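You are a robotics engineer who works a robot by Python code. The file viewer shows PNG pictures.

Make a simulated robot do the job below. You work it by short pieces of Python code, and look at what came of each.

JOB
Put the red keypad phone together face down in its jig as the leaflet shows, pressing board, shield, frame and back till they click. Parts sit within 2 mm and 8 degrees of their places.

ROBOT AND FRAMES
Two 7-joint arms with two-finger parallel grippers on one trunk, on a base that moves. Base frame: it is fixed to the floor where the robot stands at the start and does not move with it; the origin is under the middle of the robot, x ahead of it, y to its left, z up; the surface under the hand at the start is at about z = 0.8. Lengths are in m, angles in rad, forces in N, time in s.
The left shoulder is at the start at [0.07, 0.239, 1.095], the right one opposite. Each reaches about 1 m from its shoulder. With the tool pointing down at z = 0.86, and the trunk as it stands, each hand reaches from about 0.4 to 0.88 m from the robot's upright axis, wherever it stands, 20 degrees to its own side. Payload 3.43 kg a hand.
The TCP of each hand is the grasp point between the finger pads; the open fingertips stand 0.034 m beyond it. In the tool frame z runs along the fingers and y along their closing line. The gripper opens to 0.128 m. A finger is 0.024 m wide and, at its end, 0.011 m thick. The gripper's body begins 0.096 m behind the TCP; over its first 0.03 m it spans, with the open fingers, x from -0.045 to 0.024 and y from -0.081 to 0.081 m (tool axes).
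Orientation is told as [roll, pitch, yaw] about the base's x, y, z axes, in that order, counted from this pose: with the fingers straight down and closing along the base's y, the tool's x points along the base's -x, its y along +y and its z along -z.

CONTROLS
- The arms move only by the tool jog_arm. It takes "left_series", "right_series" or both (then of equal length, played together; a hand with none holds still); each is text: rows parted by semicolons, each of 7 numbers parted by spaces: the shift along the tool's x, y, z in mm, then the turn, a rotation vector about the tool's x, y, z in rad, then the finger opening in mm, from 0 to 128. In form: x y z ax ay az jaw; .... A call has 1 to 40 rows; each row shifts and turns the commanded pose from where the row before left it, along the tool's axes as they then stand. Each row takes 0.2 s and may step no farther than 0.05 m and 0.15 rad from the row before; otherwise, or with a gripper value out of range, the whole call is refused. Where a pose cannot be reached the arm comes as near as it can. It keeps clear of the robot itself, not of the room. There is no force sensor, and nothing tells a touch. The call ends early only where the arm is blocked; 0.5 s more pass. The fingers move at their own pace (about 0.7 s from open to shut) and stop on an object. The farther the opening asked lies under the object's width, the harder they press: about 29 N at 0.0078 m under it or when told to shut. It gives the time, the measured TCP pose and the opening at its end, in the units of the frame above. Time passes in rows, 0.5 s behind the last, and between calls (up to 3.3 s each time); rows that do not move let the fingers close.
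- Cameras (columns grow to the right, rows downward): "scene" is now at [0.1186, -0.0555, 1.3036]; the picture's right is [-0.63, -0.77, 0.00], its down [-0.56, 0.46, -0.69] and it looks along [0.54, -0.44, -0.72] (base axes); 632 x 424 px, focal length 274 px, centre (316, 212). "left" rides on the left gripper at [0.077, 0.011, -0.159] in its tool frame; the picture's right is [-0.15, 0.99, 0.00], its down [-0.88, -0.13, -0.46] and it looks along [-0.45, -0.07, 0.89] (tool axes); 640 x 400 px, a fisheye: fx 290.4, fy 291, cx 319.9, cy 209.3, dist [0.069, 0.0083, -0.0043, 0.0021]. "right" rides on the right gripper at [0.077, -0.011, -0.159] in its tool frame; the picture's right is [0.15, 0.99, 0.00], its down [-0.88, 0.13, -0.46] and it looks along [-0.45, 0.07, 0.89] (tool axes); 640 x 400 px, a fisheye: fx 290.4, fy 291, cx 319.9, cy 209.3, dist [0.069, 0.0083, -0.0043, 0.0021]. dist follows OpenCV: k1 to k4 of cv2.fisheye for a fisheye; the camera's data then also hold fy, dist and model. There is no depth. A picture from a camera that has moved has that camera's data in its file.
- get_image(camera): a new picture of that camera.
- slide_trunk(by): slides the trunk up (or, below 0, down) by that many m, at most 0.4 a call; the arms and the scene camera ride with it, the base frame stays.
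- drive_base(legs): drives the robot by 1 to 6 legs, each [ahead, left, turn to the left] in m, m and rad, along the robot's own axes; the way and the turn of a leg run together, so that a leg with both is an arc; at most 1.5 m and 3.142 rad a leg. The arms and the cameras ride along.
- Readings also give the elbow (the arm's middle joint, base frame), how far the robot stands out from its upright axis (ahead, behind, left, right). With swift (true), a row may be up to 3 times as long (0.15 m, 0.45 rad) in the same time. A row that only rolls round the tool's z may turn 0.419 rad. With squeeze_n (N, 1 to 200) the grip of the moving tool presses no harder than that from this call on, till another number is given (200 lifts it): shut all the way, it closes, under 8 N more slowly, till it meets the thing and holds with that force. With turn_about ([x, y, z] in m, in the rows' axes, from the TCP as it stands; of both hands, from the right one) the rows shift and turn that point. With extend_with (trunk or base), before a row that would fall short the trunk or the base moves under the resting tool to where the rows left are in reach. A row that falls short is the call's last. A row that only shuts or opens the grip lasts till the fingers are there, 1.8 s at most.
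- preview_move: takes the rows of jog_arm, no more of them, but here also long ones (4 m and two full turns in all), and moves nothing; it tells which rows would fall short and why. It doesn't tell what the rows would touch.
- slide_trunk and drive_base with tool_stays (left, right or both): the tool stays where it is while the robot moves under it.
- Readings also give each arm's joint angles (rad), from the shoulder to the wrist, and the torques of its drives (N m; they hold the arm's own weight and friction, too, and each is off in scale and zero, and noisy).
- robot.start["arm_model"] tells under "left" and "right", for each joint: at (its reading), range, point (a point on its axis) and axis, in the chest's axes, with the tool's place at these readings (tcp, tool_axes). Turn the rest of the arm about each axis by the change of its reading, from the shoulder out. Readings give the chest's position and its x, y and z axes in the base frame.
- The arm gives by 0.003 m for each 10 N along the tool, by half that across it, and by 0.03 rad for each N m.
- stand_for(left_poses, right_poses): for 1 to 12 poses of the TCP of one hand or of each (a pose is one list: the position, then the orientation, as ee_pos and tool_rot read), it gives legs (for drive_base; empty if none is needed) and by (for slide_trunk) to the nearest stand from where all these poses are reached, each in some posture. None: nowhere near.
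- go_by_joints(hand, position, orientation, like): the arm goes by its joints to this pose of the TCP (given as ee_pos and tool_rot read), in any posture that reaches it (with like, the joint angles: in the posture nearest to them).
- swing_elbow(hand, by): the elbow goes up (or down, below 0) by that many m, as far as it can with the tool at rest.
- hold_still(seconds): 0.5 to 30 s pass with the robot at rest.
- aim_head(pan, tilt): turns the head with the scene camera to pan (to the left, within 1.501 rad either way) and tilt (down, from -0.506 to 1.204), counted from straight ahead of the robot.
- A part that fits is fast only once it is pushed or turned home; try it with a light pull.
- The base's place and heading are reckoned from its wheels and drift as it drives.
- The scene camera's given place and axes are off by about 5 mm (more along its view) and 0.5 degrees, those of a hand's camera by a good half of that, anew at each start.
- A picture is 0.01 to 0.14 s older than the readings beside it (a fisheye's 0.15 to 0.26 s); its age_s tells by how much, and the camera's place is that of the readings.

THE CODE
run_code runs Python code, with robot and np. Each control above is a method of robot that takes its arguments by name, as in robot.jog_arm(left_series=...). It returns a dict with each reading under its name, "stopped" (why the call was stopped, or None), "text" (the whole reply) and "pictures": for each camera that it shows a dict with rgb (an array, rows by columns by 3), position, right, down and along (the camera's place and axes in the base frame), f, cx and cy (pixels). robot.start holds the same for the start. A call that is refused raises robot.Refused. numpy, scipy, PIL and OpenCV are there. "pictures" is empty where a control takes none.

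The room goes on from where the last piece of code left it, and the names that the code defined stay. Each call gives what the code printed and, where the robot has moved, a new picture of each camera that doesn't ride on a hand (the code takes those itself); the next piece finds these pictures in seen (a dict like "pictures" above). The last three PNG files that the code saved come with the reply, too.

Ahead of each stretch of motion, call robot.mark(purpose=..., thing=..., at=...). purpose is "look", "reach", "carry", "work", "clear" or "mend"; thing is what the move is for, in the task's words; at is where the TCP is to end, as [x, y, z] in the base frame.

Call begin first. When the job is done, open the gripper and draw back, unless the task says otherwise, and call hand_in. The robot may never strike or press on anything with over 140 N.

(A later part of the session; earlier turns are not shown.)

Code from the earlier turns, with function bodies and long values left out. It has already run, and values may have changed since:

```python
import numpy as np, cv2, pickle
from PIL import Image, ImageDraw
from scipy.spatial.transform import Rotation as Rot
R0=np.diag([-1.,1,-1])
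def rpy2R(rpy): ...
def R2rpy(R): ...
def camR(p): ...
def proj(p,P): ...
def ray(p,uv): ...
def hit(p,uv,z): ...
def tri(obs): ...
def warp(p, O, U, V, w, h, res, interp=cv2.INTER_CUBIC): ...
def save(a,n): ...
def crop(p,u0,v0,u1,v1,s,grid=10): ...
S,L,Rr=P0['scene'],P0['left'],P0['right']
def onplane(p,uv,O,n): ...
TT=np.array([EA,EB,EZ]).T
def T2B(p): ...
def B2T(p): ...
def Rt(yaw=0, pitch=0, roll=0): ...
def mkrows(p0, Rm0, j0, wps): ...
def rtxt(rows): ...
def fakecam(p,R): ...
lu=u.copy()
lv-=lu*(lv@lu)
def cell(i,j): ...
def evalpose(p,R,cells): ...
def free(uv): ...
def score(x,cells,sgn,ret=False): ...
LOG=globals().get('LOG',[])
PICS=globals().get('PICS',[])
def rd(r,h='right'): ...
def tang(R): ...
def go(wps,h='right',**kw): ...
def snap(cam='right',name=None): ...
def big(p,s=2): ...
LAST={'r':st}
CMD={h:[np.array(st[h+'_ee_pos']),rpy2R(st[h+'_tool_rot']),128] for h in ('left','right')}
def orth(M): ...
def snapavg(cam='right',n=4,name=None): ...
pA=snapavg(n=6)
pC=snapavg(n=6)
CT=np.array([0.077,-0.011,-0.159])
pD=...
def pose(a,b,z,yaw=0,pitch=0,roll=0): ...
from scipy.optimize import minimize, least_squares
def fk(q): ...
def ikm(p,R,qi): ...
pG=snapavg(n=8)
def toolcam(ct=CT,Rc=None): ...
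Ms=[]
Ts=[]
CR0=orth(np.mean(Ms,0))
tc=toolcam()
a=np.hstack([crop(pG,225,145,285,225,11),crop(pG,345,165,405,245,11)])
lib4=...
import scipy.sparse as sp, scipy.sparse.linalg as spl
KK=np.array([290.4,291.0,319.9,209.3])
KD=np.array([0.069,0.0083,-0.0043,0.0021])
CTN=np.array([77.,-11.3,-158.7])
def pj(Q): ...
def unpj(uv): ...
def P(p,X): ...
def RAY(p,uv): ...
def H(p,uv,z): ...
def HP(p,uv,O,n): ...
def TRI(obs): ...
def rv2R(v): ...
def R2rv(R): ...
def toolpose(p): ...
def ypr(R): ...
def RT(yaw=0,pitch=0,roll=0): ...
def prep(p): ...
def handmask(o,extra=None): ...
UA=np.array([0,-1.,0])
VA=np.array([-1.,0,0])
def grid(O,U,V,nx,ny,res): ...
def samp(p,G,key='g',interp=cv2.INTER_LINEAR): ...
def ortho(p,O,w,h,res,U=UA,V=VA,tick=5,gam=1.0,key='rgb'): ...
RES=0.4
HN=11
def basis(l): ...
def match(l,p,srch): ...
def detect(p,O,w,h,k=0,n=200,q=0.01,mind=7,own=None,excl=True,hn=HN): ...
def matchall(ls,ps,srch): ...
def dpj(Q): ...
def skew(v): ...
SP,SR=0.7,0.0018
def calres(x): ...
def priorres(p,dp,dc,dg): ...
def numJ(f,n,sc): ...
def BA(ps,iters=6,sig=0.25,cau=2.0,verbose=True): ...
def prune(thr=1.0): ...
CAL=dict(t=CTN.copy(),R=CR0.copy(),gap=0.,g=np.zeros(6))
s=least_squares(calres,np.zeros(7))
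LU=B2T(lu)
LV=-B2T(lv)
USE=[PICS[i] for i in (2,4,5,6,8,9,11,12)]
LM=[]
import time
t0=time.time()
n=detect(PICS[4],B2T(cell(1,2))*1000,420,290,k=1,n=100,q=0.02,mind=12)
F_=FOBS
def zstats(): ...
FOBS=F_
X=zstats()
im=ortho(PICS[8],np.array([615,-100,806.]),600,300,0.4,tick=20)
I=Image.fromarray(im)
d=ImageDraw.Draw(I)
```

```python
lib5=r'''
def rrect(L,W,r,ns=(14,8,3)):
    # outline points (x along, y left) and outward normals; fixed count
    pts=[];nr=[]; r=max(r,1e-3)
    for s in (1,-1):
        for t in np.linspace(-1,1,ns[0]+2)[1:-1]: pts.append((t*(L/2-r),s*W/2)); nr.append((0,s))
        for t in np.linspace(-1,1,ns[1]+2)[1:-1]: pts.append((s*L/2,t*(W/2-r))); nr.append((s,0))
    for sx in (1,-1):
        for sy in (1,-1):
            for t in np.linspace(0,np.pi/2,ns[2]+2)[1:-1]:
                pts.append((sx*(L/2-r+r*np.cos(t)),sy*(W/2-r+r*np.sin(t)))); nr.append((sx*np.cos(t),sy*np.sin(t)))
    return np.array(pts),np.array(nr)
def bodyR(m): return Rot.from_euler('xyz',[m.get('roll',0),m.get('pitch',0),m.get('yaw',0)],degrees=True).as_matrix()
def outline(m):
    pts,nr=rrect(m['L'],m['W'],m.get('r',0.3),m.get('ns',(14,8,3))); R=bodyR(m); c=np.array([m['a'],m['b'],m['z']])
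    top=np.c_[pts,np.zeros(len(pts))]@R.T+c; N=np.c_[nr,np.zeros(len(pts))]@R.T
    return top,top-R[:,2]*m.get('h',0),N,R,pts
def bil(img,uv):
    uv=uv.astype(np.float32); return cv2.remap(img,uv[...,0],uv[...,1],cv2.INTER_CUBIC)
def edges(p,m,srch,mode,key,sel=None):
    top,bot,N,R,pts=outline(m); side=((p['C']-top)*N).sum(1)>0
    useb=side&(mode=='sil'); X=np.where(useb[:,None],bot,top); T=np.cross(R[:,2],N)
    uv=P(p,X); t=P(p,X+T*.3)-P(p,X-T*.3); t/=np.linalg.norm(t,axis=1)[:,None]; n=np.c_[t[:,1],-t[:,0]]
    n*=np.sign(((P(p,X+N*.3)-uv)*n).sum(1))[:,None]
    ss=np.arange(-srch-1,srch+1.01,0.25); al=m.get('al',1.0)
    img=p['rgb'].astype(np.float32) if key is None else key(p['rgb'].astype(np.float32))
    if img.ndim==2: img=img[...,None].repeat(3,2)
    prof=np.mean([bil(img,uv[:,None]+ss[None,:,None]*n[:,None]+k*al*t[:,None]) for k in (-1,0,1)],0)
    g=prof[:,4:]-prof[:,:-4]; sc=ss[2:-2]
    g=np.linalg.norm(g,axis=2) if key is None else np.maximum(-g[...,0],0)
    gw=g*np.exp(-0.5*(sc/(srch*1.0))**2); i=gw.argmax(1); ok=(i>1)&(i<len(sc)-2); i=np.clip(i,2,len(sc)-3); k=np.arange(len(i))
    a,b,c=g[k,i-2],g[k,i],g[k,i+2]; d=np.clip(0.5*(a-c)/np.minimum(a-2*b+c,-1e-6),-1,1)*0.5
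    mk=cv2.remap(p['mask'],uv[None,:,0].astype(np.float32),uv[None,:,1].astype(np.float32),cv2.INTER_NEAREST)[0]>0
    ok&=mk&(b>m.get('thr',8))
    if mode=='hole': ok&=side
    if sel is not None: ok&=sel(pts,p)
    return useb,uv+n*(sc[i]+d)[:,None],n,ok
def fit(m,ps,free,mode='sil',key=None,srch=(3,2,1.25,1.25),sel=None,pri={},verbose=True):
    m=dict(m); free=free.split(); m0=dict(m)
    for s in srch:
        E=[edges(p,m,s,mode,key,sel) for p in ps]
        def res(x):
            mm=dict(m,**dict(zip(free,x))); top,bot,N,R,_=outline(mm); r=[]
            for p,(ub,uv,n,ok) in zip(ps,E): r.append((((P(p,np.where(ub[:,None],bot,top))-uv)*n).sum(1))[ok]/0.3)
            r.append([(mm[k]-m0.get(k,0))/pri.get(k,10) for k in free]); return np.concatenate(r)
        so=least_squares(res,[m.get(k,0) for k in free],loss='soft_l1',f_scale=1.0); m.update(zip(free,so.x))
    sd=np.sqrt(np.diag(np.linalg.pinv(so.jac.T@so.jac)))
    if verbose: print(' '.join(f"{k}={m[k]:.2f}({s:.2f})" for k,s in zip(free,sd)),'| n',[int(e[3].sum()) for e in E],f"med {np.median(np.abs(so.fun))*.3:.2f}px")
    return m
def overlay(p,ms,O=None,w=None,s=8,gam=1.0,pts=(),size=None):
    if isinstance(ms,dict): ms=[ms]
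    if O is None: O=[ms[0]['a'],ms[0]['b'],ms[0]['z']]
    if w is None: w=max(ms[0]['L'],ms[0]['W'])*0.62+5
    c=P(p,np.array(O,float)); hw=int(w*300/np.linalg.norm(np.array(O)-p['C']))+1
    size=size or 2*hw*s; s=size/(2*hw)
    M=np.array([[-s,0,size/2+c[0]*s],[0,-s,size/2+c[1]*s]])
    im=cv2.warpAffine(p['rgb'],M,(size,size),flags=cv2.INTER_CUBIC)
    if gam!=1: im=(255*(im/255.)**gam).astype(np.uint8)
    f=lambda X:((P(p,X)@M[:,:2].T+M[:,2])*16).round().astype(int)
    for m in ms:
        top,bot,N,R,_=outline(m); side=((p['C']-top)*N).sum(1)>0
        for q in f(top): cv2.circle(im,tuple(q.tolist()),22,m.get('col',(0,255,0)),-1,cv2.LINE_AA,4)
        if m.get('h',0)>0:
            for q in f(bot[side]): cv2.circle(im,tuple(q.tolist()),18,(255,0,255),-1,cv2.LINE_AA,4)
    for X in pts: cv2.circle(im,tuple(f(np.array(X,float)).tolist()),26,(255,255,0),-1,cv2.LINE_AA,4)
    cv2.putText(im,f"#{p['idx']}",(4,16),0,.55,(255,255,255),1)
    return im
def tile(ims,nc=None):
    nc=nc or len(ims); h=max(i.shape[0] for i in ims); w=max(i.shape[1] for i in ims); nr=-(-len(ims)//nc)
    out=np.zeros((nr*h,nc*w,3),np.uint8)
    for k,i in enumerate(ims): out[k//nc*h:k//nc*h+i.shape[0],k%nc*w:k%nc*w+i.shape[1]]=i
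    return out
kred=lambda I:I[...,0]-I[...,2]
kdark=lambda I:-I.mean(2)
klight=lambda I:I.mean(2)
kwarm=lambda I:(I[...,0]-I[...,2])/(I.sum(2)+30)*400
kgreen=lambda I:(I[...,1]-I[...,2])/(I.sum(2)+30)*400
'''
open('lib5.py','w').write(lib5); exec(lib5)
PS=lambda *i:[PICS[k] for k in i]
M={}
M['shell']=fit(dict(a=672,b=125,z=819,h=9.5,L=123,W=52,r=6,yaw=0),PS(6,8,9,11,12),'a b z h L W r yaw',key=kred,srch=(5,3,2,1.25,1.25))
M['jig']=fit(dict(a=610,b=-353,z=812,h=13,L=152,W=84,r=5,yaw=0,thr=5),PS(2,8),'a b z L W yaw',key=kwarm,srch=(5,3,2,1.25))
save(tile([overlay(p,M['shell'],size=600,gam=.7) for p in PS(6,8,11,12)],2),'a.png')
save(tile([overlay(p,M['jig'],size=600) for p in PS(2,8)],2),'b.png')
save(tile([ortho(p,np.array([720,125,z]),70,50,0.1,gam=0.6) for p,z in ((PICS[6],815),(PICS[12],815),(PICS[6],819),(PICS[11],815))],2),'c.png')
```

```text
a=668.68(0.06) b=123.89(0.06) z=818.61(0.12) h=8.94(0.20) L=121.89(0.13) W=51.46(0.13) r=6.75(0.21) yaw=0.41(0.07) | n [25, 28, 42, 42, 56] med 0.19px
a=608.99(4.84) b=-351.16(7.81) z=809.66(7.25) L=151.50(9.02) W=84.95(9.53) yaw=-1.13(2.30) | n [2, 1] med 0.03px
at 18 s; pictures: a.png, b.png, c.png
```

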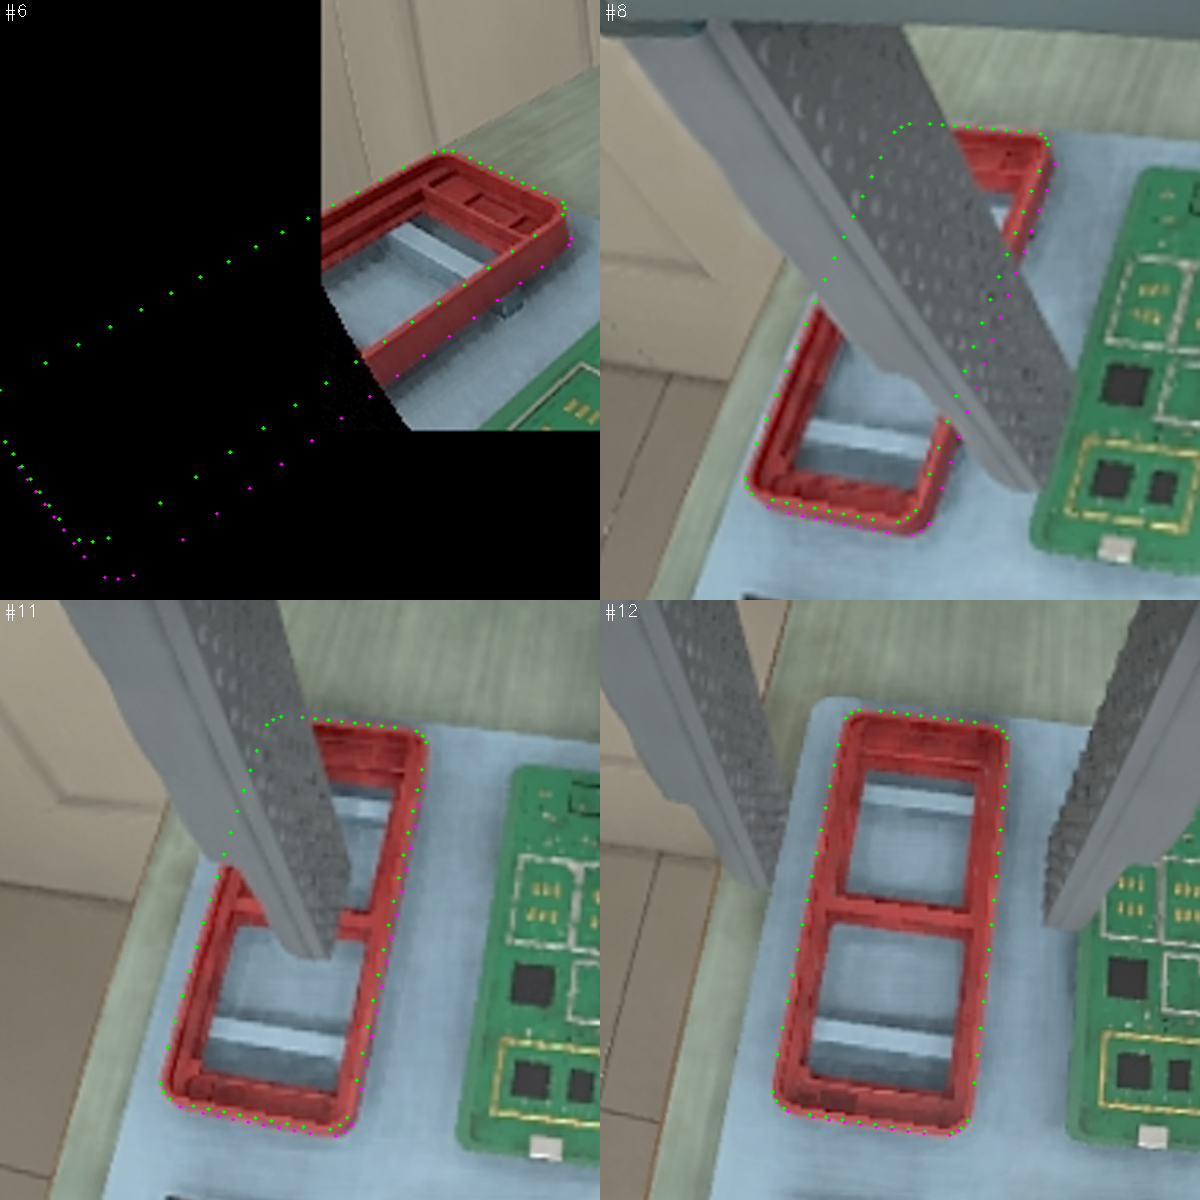

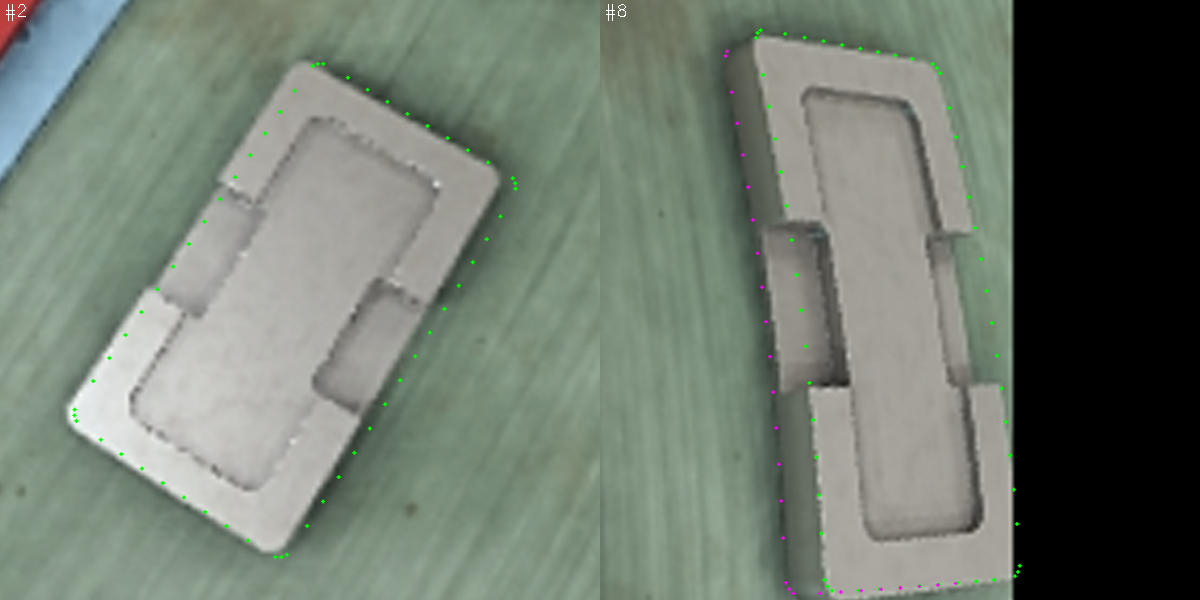

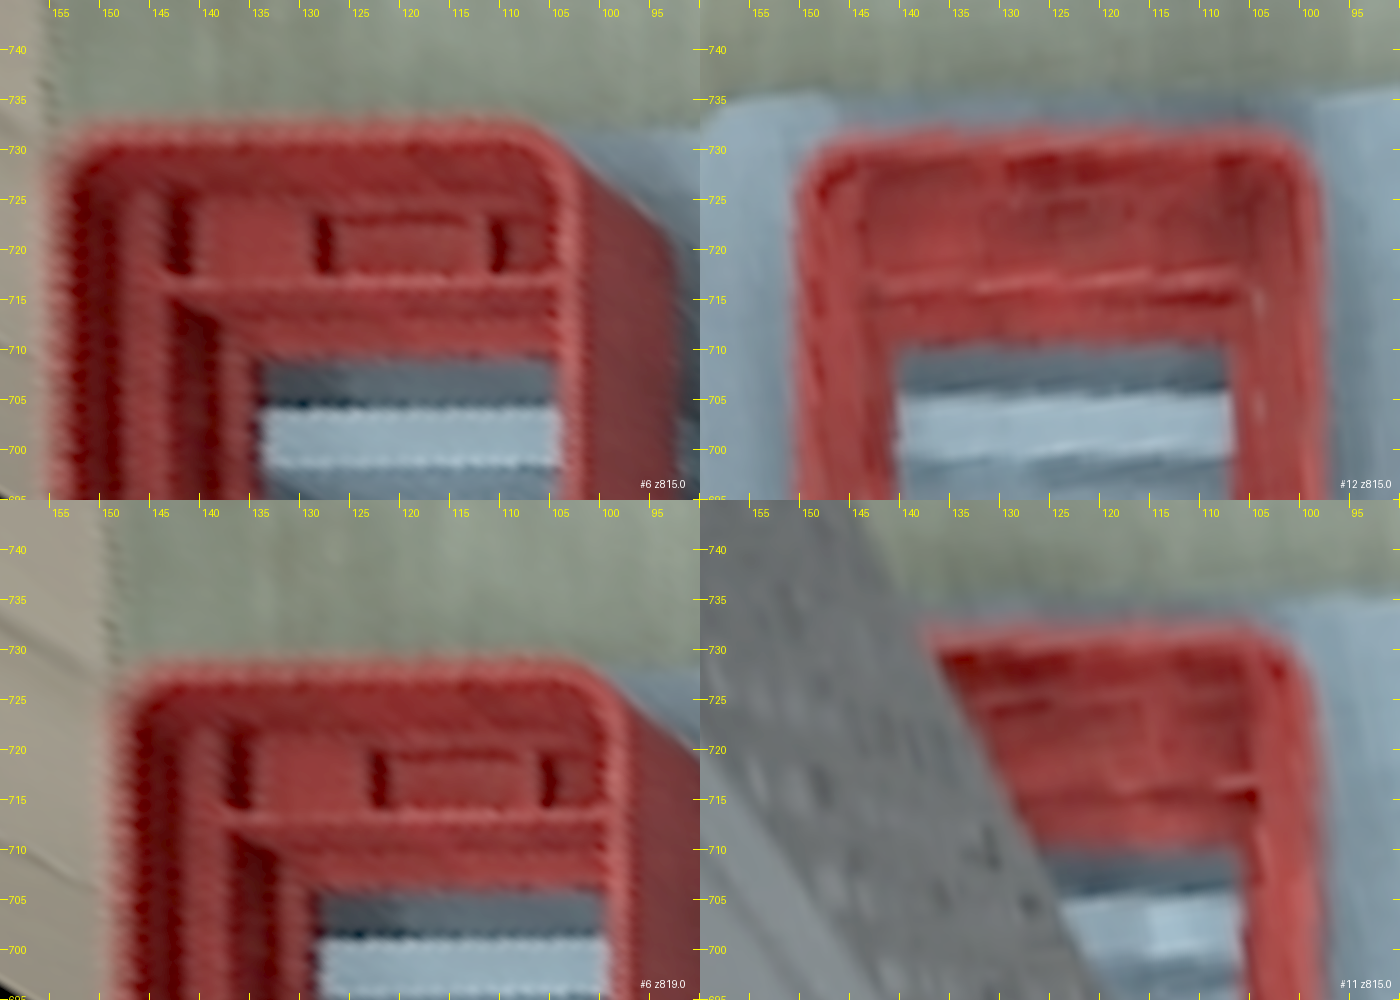

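```python
lib6=r'''
TIP=np.array([0,0,34.])
def tip(p):
    t,R=toolpose(p); return t+R@TIP,R
def cmdtip(c=None):
    c=c or CMD['right']; R=TT.T@c[1]; return B2T(c[0])*1000+R@TIP,R
OFF=globals().get('OFF',dict(t=np.zeros(3),r=np.zeros(3)))
def pnp(p,sig=0.25):
    ls=[l for l in LM if p['idx'] in l['obs'] and l.get('sd',9)<1.2 and l['ref']!=p['idx']]
    if len(ls)<4: return 0,9
    X=np.array([l['X'] for l in ls]); uv=np.array([l['obs'][p['idx']] for l in ls]); z=np.zeros(6)
    w=1/np.hypot(sig,np.array([l['sd'] for l in ls])*0.4)
    for it in range(8):
        Q=(X-p['C'])@p['Rc']; e=pj(Q)-uv; D=dpj(Q); c=4 if it<3 else 1.5
        ww=w/np.sqrt(1+(e**2).sum(1)*w*w/c**2); J=(np.concatenate([-D@p['Rc'].T,D@skew(Q)],2)*ww[:,None,None]).reshape(-1,6); r=(e*ww[:,None]).ravel()
        r0,J0=numJ(lambda x:priorres(p,x,z,z),6,[1e-3]*3+[1e-5]*3); Hh=J.T@J+J0.T@J0
        dx=-np.linalg.solve(Hh,J.T@r+J0.T@r0); p['C']=p['C']+dx[:3]; p['Rc']=p['Rc']@rv2R(dx[3:])
    t0=tip(p)[0]; Jt=numJ(lambda x:tip(dict(C=p['C']+x[:3],Rc=p['Rc']@rv2R(x[3:])))[0],6,[1e-3]*3+[1e-5]*3)[1]
    p['sd']=np.sqrt(np.diag(Jt@np.linalg.inv(Hh)@Jt.T))
    return len(ls),np.median(np.linalg.norm(e,axis=1))
def maskheld(p):
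    if HELD.get('m') is None: return
    m=HELD['m']; top,bot,*_=outline(dict(m,L=m['L']+5,W=m['W']+5,z=m['z']+1,h=m.get('h',2)+2))
    uv=P(toolview(p),np.r_[top,bot]); cv2.fillConvexPoly(p['mask'],cv2.convexHull(uv.round().astype(np.int32)),0)
def toolview(p):
    # the picture in a frame fixed to the fingertips, level with the table when the hand points straight down
    return dict(p,C=R0@(CAL['t']-TIP),Rc=R0@CAL['R'],mask=p.get('mask0',p['mask']))
def where(p):
    t,R=tip(p); ct,cR=cmdtip(p['cmd']['right']); e=t-ct; er=R2rv(R@cR.T)
    print(f"#{p['idx']} tip {t.round(2)} ypr {ypr(R).round(2)} sd {p.get('sd',np.zeros(3)).round(2)} | vs cmd {e.round(2)} {(er*1000).round(1)} | vs reading {(t-p['pp']-p['pR']@TIP).round(1)} open {p['o']:.1f}")
    return e,er
def look(n=6,upd=True):
    ims=[robot.get_image(camera='right')['pictures']['right'] for _ in range(n)]
    p=dict(ims[-1],cam='right',rd={k:v for k,v in LAST['r'].items() if k!='pictures'},cmd={h:[np.array(x) for x in CMD[h]] for h in CMD},idx=len(PICS))
    p['rgb']=np.clip(np.mean([q['rgb'] for q in ims],0)+.5,0,255).astype(np.uint8)
    PICS.append(p); pickle.dump(p,open(f"pic{p['idx']}.pkl",'wb')); prep(p); p['mask0']=p['mask'].copy(); maskheld(p); USE.append(p)
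    live=[l for l in LM if l['end']>p['idx'] and len(l['obs'])>=2]
    matchall(live,[p],4.5); pnp(p); matchall([l for l in LM if l['end']>p['idx']],[p],1.6); n,med=pnp(p)
    print(f"n={n} med={med:.2f}",end=' '); e,er=where(p)
    if upd: OFF['t']=e; OFF['r']=er
    return p
def W(a,b,z,yaw=0,pitch=0,roll=0,j=None,n=None,ramp=False,R=None): return dict(t=np.array([a,b,z],float),R=RT(yaw,pitch,roll) if R is None else R,j=j,n=n,ramp=ramp)
def towps(ws):
    out=[]; j=CMD['right'][2]
    for w in ws:
        R=rv2R(-OFF['r'])@w['R']; t=w['t']-OFF['t']; j=j if w['j'] is None else w['j']
        out.append((T2B((t-R@TIP)/1000),TT@R,j,w['n'],w['ramp']))
    return out
def mv(*ws,**kw):
    wps=towps(ws); rows,p,R,j=mkrows(*CMD['right'],wps)
    if len(rows)>3:
        pv=robot.preview_move(right_series=rtxt(rows))['text']
        if 'every row is in reach' not in pv: print('NOT MOVED:',pv); raise RuntimeError('reach')
    r=robot.jog_arm(right_series=rtxt(rows),**kw); LAST['r']=r; CMD['right']=[p,R,j]; LOG.append(('right',p,R,j,{k:v for k,v in r.items() if k!='pictures'}))
    pm,Rm,o=rd(r); e=B2T(pm-p)*1000
    print(f"t={r['t']} rows={len(rows)} err={e.round(1)} open={o*1000:.1f} q={r['right_joint angles']}")
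    if r['stopped'] or 'out of reach' in r['text'] or np.abs(e).max()>12: print(r['text']); raise RuntimeError('stopped')
    return r
def jaw(j,n=1,**kw):
    r=robot.jog_arm(right_series="; ".join([f"0 0 0 0 0 0 {x:.2f}" for x in np.linspace(CMD['right'][2],j,n+1)[1:]]),**kw); LAST['r']=r; CMD['right'][2]=j
    print(f"t={r['t']} open={r['right_opening']*1000:.1f} stopped={r['stopped']}"); return r
def mark(purpose,thing,a,b,z): robot.mark(purpose=purpose,thing=thing,at=[round(float(x),4) for x in T2B(np.array([a,b,z+34])/1000)])
def inbody(m,X,mg=0):
    q=(np.asarray(X)-[m['a'],m['b'],m['z']])@bodyR(m); return abs(q[0])<m['L']/2+mg and abs(q[1])<m['W']/2+mg
def retire(m,mg=6,idx=None):
    idx=len(PICS) if idx is None else idx
    for l in LM:
        if l['k']==0 and l['end']>idx and inbody(m,l['X'],mg): l['end']=idx
def grow(p,O,w,h,ps=None,q=0.002,n=120,beg=0,hn=HN):
    new=detect(p,O,w,h,n=n,q=q,hn=hn)
    for l in new: l['beg']=beg
    matchall(new,ps or USE,3.0); return new
'''
open('lib6.py','w').write(lib6); exec(lib6)
HELD={'m':None}
for p in USE: e,er=where(p)
OFF['t']=e; OFF['r']=er
m=M['shell']
mark("reach","front shell",m['a'],m['b'],811)
mv(W(m['a'],m['b'],811.5,m['yaw'],j=62,n=3))
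p=look()
save(big(p),'a.png')
```

```text
#2 tip [ 625.6  -349.36 1056.98] ypr [2.325e+01 1.200e-01 2.000e-02] sd [0. 0. 0.] | vs cmd [ 3.05  1.94 -1.02] [-1.2 -1.5  3.3] | vs reading [ 2.1  3.  -0.8] open 127.8
#4 tip [ 839.74 -291.    988.6 ] ypr [  0.19 -55.02   0.22] sd [0. 0. 0.] | vs cmd [-0.11  4.    0.1 ] [ 2.2 -0.3  6.5] | vs reading [ 2.3  3.6 -0.2] open 127.8
#5 tip [ 838.37 -138.13  988.58] ypr [  0.17 -54.95  -0.08] sd [0. 0. 0.] | vs cmd [-1.48  1.87  0.08] [-0.8  0.8  1.9] | vs reading [ 0.9  3.6 -0.9] open 127.8
#6 tip [797.41 -48.36 906.3 ] ypr [ 2.000e-01 -5.503e+01  3.000e-02] sd [0. 0. 0.] | vs cmd [1.56 1.64 0.8 ] [ 0.3 -0.6  4. ] | vs reading [0.2 4.4 0.7] open 127.8
#8 tip [615.42 -18.14 871.74] ypr [ 0.21 -0.14 -0.24] sd [0. 0. 0.] | vs cmd [0.42 1.86 0.74] [-4.1 -2.5  3.7] | vs reading [ 0.7  2.8 -0.7] open 127.8
#9 tip [648.23  65.35 861.85] ypr [ 0.24  0.   -0.3 ] sd [0. 0. 0.] | vs cmd [-22.77 -56.65  10.85] [-5.2  0.   4.2] | vs reading [ 0.2  3.8 -0.3] open 70.2
#11 tip [648.97  65.47 861.24] ypr [ 0.25 -0.19  0.28] sd [0. 0. 0.] | vs cmd [-0.55  0.22  0.04] [ 0.9  0.6 -1. ] | vs reading [-0.3  0.5 -0. ] open 70.2
#12 tip [669.96 121.08 842.84] ypr [-0.17  0.31 -0.1 ] sd [0. 0. 0.] | vs cmd [-1.04 -0.92 -1.16] [-1.7  5.4 -3. ] | vs reading [ 0.2 -0.6  0.6] open 66.2
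t=19.4 rows=3 err=[-1.7  0.  -0.3] open=62.3 q=[-0.909, 2.11, 0.621, 1.833, 1.808, -1.15, 1.079]
n=113 med=0.16 #13 tip [668.45 123.01 812.91] ypr [ 0.39  0.06 -0.07] sd [0.04 0.04 0.15] | vs cmd [-1.26 -1.81  0.25] [-2.9  6.4 -3.3] | vs reading [-0.2 -1.6  0.7] open 62.3
at 19 s; pictures: scene, a.png
```

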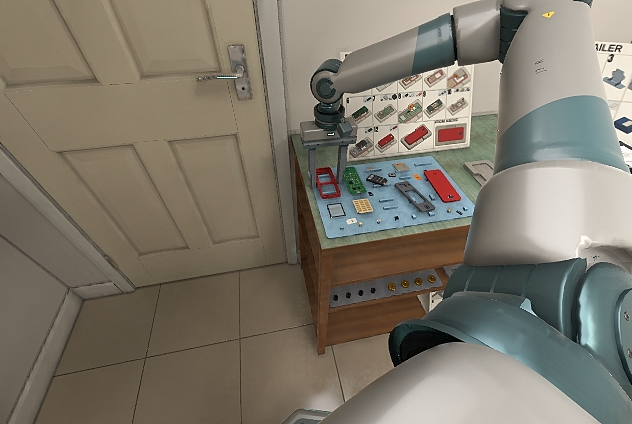

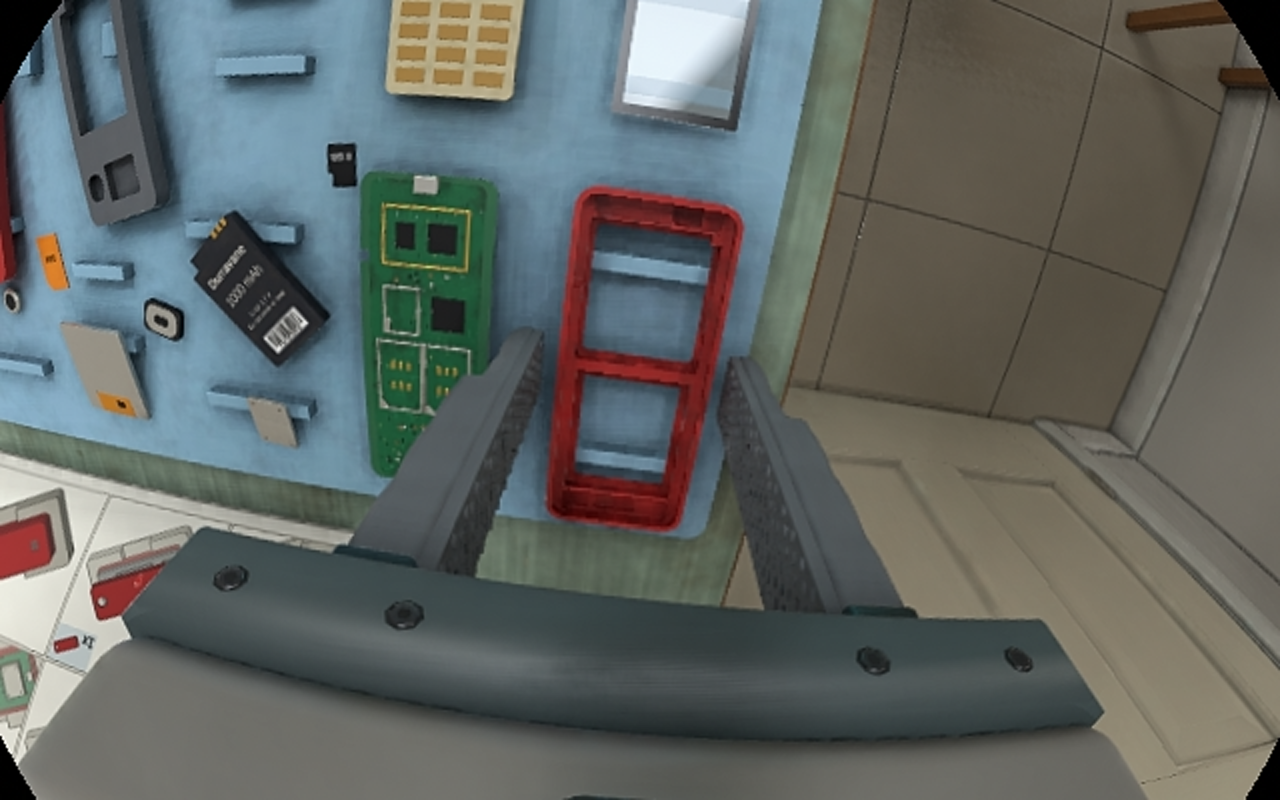

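```python
mv(W(m['a'],m['b'],810.8,m['yaw'],j=57,n=1))
jaw(0,squeeze_n=14)
retire(M['shell'])
HELD['m']=dict(a=0,b=0,z=8,h=9.3,L=122,W=51.5,r=6.7,yaw=0)
p=look()
print(LAST['r']['text'])
hm=fit(HELD['m'],[toolview(p)],'a b z yaw',key=kred); 
save(big(p),'a.png')
save(overlay(toolview(p),hm,size=1000,gam=.7),'b.png')
```

```text
t=20.2 rows=1 err=[-0.1 -0.4  0.5] open=57.2 q=[-0.913, 2.114, 0.618, 1.838, 1.796, -1.141, 1.087]
t=21.0 open=51.4 stopped=None
n=105 med=0.16 #14 tip [669.34 124.59 810.12] ypr [ 0.39 -0.36 -0.08] sd [0.05 0.05 0.17] | vs cmd [-0.59 -1.12 -0.43] [-4.2  0.2 -3.5] | vs reading [-1.4  0.  -0.8] open 51.4
t: 21.0
left_ee_pos: [0.6035, 0.5212, 1.0817]
left_tool_rot: [0.002, 0.001, 0.088]
left_opening: 0.1279
left_joint angles: [2.004, 0.733, -1.552, 1.812, -1.18, 1.787, -2.018]
left_joint torques: [15.82, -2.71, 15.03, -1.97, 0.07, 0.03, 0.17]
left_elbow: [0.4078, 0.7855, 1.2344]
right_ee_pos: [0.6655, -0.1463, 0.8446]
right_tool_rot: [-0.002, -0.005, -0.394]
right_opening: 0.0514
right_joint angles: [-0.915, 2.114, 0.62, 1.834, 1.799, -1.141, 1.086]
right_joint torques: [20.16, 12.22, 8.86, -0.63, 0.28, -0.31, -0.15]
right_elbow: [0.4021, -0.3158, 1.2163]
right joints allow a turn about the tool's z of: [2.269, -4.014]
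trunk travel left (down, up): [-0.572, 0.368]
robot x, y, heading: [0.0705, 0.2519, 0.085]
stands out: [0.61, 0.299, 0.573, 0.684]
chest position: [0.0781, 0.252, 1.0902]
chest axes: [[0.9961, 0.0879, -0.0038], [-0.0879, 0.9961, 0.0007], [0.0038, -0.0004, 1.0]]
head pan, tilt: [-0.688, 0.801]
a=-0.74(0.08) b=0.20(0.08) z=8.39(0.16) yaw=0.26(0.12) | n [45] med 0.25px
at 21 s; pictures: scene, a.png, b.png
```

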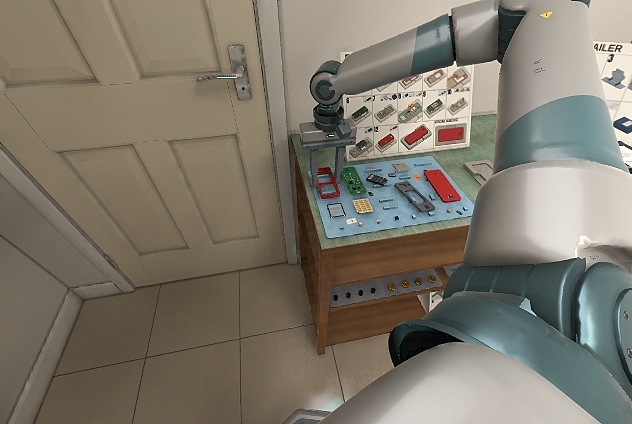

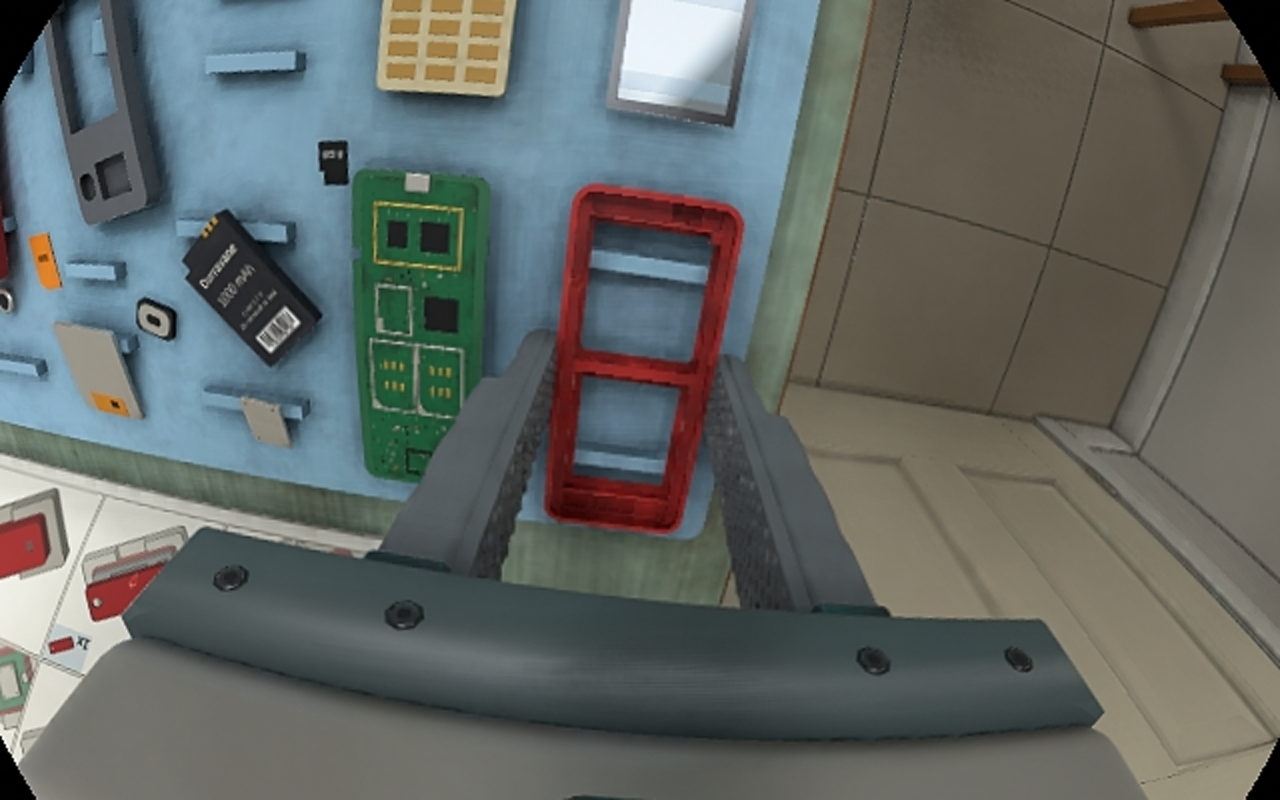

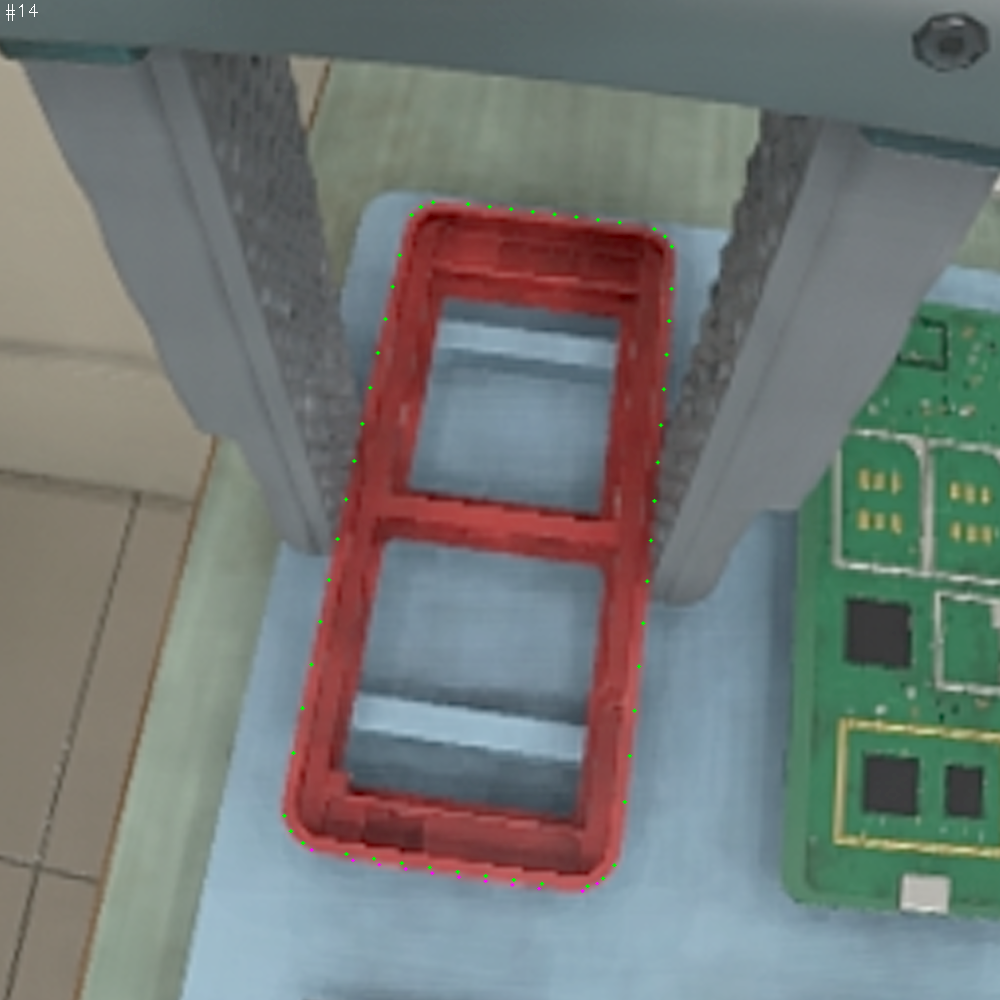

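```python
HELD['m']=hm
mark("carry","front shell",610,-350,809)
mv(W(669,123,835,0.4,n=1),W(660,90,852,0.2,n=1),W(622,-170,852,0,n=7))
p=look()
save(big(p),'a.png')
grow(p,[615,-230,803],380,290,n=250,q=0.0008)
BA(USE,5); matchall([l for l in LM if l['ref']==p['idx']],USE,1.6); BA(USE,4); prune(1.0); where(p)
save(ortho(p,np.array([615,-190,806.]),420,280,0.3,tick=20),'b.png')
```

```text
t=24.0 rows=9 err=[-0.4  0.4  2. ] open=51.4 q=[-0.489, 1.33, 0.829, 1.773, 1.419, -1.925, 0.51]
n=111 med=0.25 #15 tip [ 621.95 -168.84  852.98] ypr [0.4  0.11 0.15] sd [0.1  0.11 0.13] | vs cmd [-0.64  0.04  0.55] [-1.5  2.2  3.4] | vs reading [-0.4 -0.7 -0.6] open 51.4
BA pics 11 pts 523 obs 1946 med 0.090 >1px 0.01 | t [  77.06   -8.2  -150.32] sd [0.4  0.27 0.62] rot [-1.5 -2.  -3.4] gap 1.09 g [ 0.9  3.4 -0.2] [-0.4 -0.1  4.7]
BA pics 11 pts 519 obs 1971 med 0.092 >1px 0.01 | t [  77.05   -8.21 -150.32] sd [0.4  0.27 0.62] rot [-1.4 -2.  -3.4] gap 1.09 g [ 0.9  3.5 -0.2] [-0.4 -0.1  4.6]
#15 tip [ 622.4  -168.44  853.09] ypr [0.44 0.07 0.17] sd [0.1  0.11 0.13] | vs cmd [-0.2   0.44  0.66] [-1.2  1.4  4.1] | vs reading [ 0.1 -0.2 -0.5] open 51.4
at 24 s; pictures: scene, a.png, b.png
```

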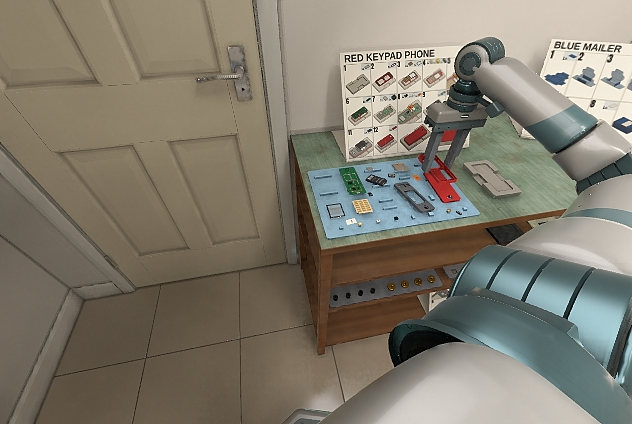

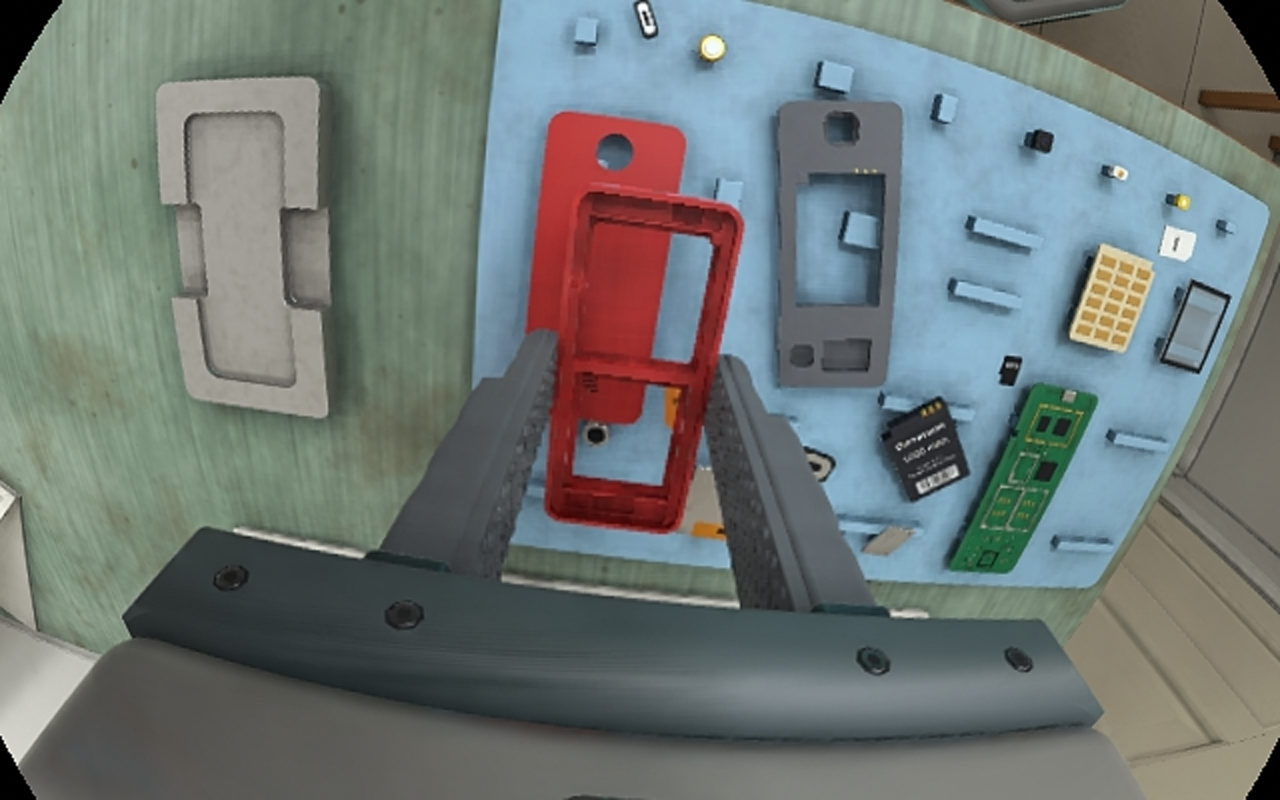

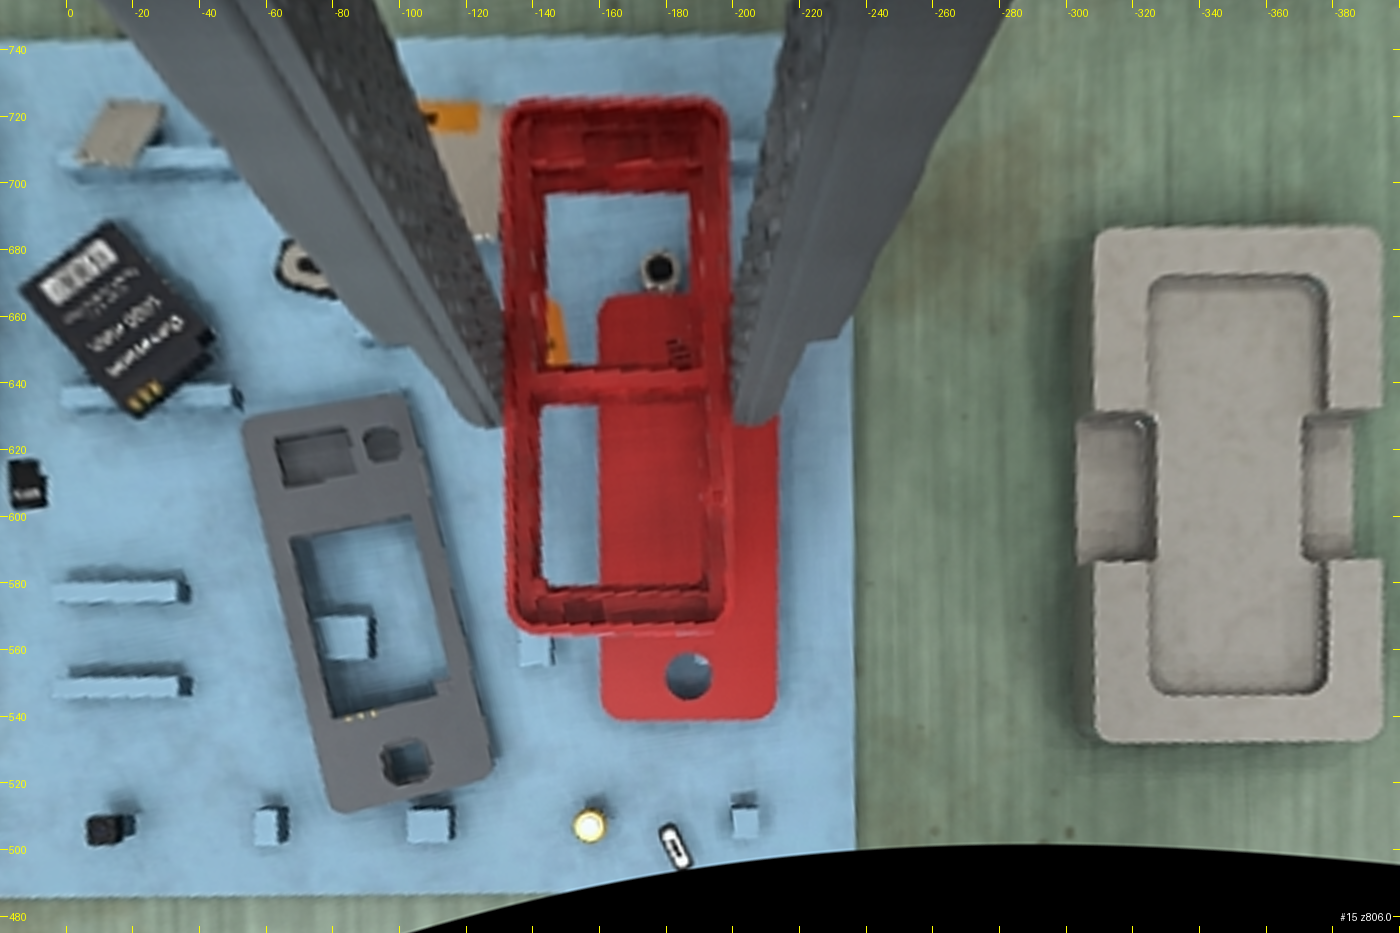

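```python
print(LAST['r']['right_elbow'],B2T(LAST['r']['right_elbow']))
def prev(*ws):
    rows,*_=mkrows(*CMD['right'],towps(ws)); return robot.preview_move(right_series=rtxt(rows))['text']
print(prev(W(608,-346,830,n=5),W(608,-346,808)))
print(prev(W(608,-346,830,n=5),W(550,-346,815,90)))
print(prev(W(608,-346,830,n=5),W(660,-346,815,180)))
kjig=lambda I:(I[...,0]-I[...,1])/(I.sum(2)+30)*900
M['jig']=fit(dict(a=607,b=-346,z=812,h=13,L=150,W=83,r=5,yaw=0,thr=5),PS(2,8,15),'a b z L W yaw r',key=kjig,srch=(5,3,2,1.25),sel=lambda q,p:np.abs(q[:,0])>26)
save(tile([overlay(p,M['jig'],size=600) for p in PS(2,8,15)],2),'b.png')
```

```text
[0.1844, -0.4026, 1.0129] [ 0.32704945 -0.29854443  1.0129    ]
every row is in reach
every row is in reach
right hand would fall short: row 28 (row 28: joint 1, 7 at its end (1 is at the shoulder); short by 0.003 m and 0.14 rad; another posture of the arm reaches the last pose; with extend_with the robot looks for a place from which the rows are in reach)
a=607.87(0.07) b=-347.02(0.14) z=812.59(0.17) L=150.92(0.16) W=84.07(0.19) yaw=0.22(0.09) r=7.35(0.39) | n [44, 35, 42] med 0.20px
at 24 s; pictures: scene, b.png
```

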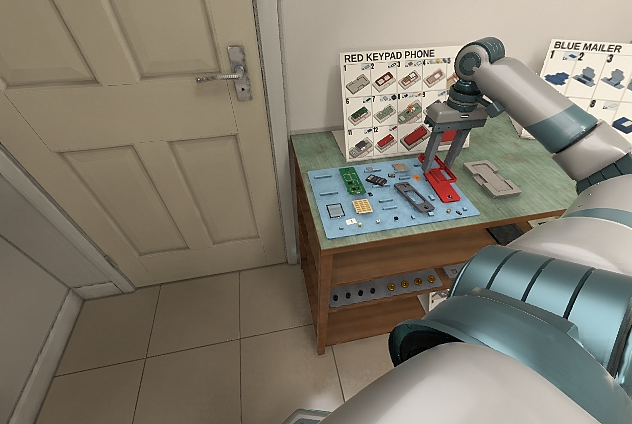

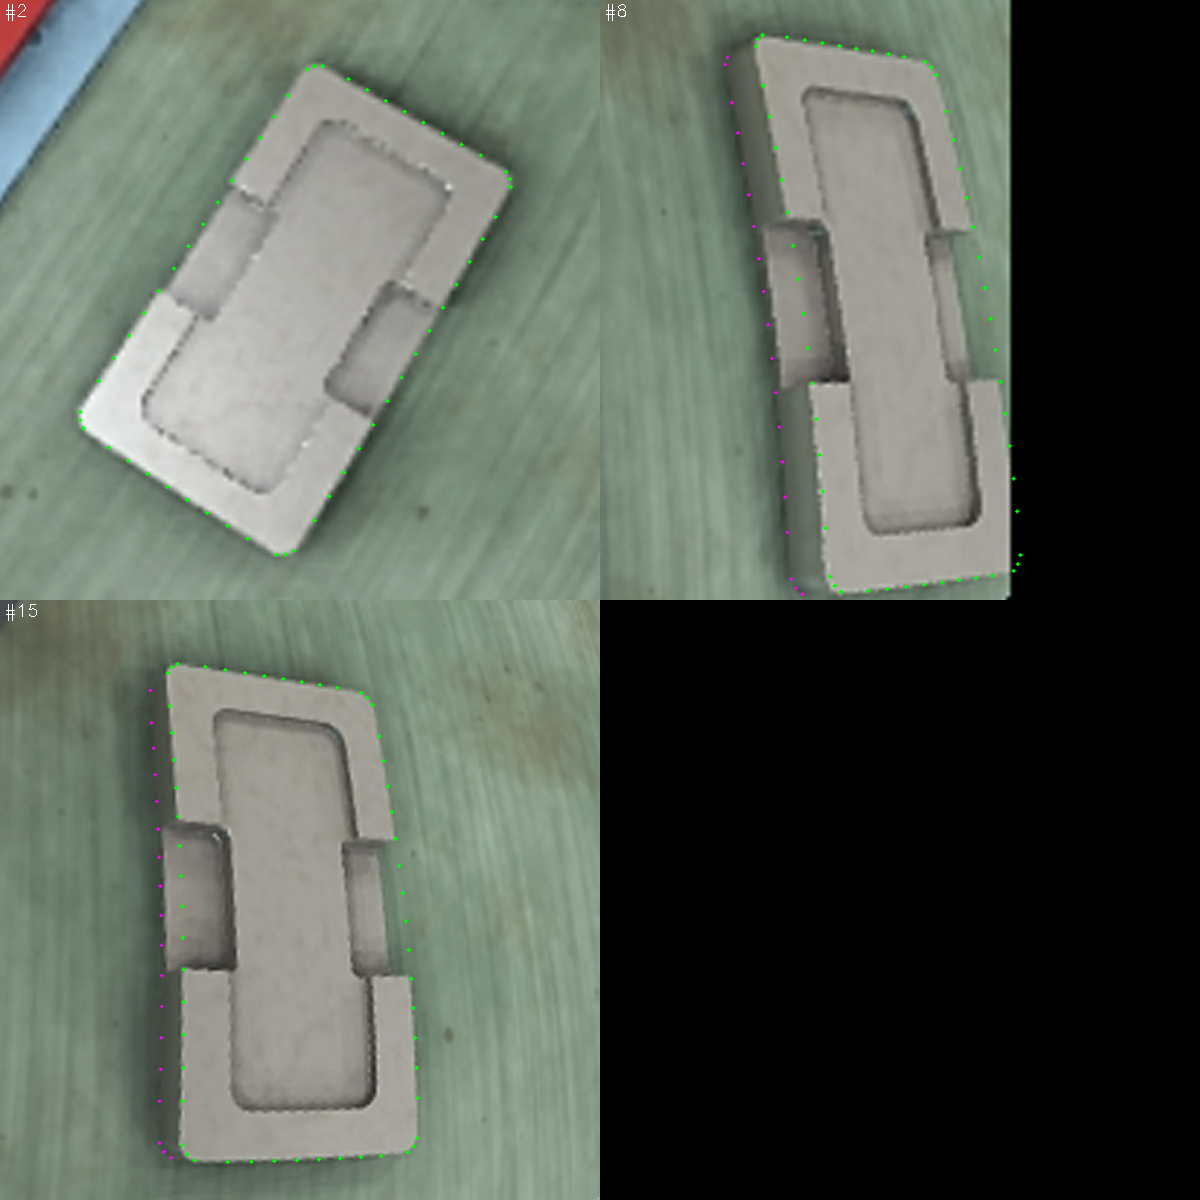

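```python
J=M['jig']
mv(W(612,-320,838,0,n=4),W(J['a']+0.7,J['b']-0.2,820,0,n=2))
p=look(); print(B2T(LAST['r']['right_elbow']))
save(big(p),'a.png')
grow(p,[615,-350,799],420,290,n=300,q=0.0004,hn=15,ps=PS(2,8,15,16))
BA(USE,5); matchall([l for l in LM if l['ref']>=15 or l['X'][1]<-230],USE,1.6); BA(USE,4); prune(1.0); where(p)
sel_j=lambda q,p:np.abs(q[:,0])>26
M['jig']=fit(dict(M['jig']),PS(2,8,15,16),'a b z L W yaw r',key=kjig,sel=sel_j)
fit(M['jig'],[p],'a b z yaw',key=kjig,sel=sel_j)
hm=fit(HELD['m'],[toolview(p)],'a b z yaw pitch',key=kred)
def showlm(p,O,w,h,res=0.4):
    O=np.array(O,float); im=ortho(p,O,w,h,res,tick=20); I=Image.fromarray(im); d=ImageDraw.Draw(I)
    for l in LM:
        if l['k']==0 and p['idx'] in l['obs'] and len(l['obs'])>=2:
            x=l['X']; q=H(p,P(p,x),O[2]); u_=(O[1]+w/2-q[1])/res; v_=(O[0]+h/2-q[0])/res
            d.ellipse([u_-2,v_-2,u_+2,v_+2],fill=(255,0,255)); d.text((u_+3,v_-5),f"{x[2]-800:.1f}",fill=(255,255,0))
    return np.array(I)
save(showlm(p,[615,-330,800],520,280),'b.png')
```

```text
t=25.8 rows=6 err=[-1.2 -2.1 -0.2] open=51.4 q=[-0.771, 1.246, 1.154, 1.388, 1.269, -1.868, -0.009]
n=0 med=9.00 #16 tip [ 609.41 -348.54  820.24] ypr [-0.05 -0.01  0.24] sd [0.44 0.5  0.52] | vs cmd [ 0.2  -1.28  0.78] [2.7 2.  2.6] | vs reading [1.3 1.  0.6] open 51.4
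[ 0.28245987 -0.31301751  1.005     ]
BA pics 12 pts 635 obs 2260 med 0.086 >1px 0.01 | t [  77.29   -8.31 -150.39] sd [0.38 0.25 0.62] rot [-2.4 -1.7 -2.5] gap 1.17 g [ 0.5  2.5 -0.3] [-0.3 -0.3  3.5]
BA pics 12 pts 672 obs 2351 med 0.087 >1px 0.01 | t [  77.33   -8.39 -150.41] sd [0.38 0.25 0.61] rot [-2.6 -1.4 -2.3] gap 1.19 g [ 0.5  2.4 -0.3] [-0.3 -0.2  3.5]
#16 tip [ 609.33 -347.55  821.06] ypr [-0.01  0.12  0.29] sd [0.44 0.5  0.52] | vs cmd [ 0.12 -0.3   1.6 ] [3.6 4.3 3.3] | vs reading [1.2 2.  1.4] open 51.4
a=607.20(0.06) b=-348.50(0.07) z=811.35(0.12) L=151.35(0.13) W=84.40(0.13) yaw=0.18(0.07) r=7.05(0.27) | n [44, 35, 42, 25] med 0.21px
a=607.21(0.07) b=-348.29(0.12) z=811.20(0.26) yaw=0.45(0.14) | n [25] med 0.07px
a=-0.67(0.07) b=0.10(0.06) z=9.98(0.27) yaw=0.28(0.09) pitch=1.22(0.27) | n [44] med 0.11px
at 26 s; pictures: scene, a.png, b.png
```

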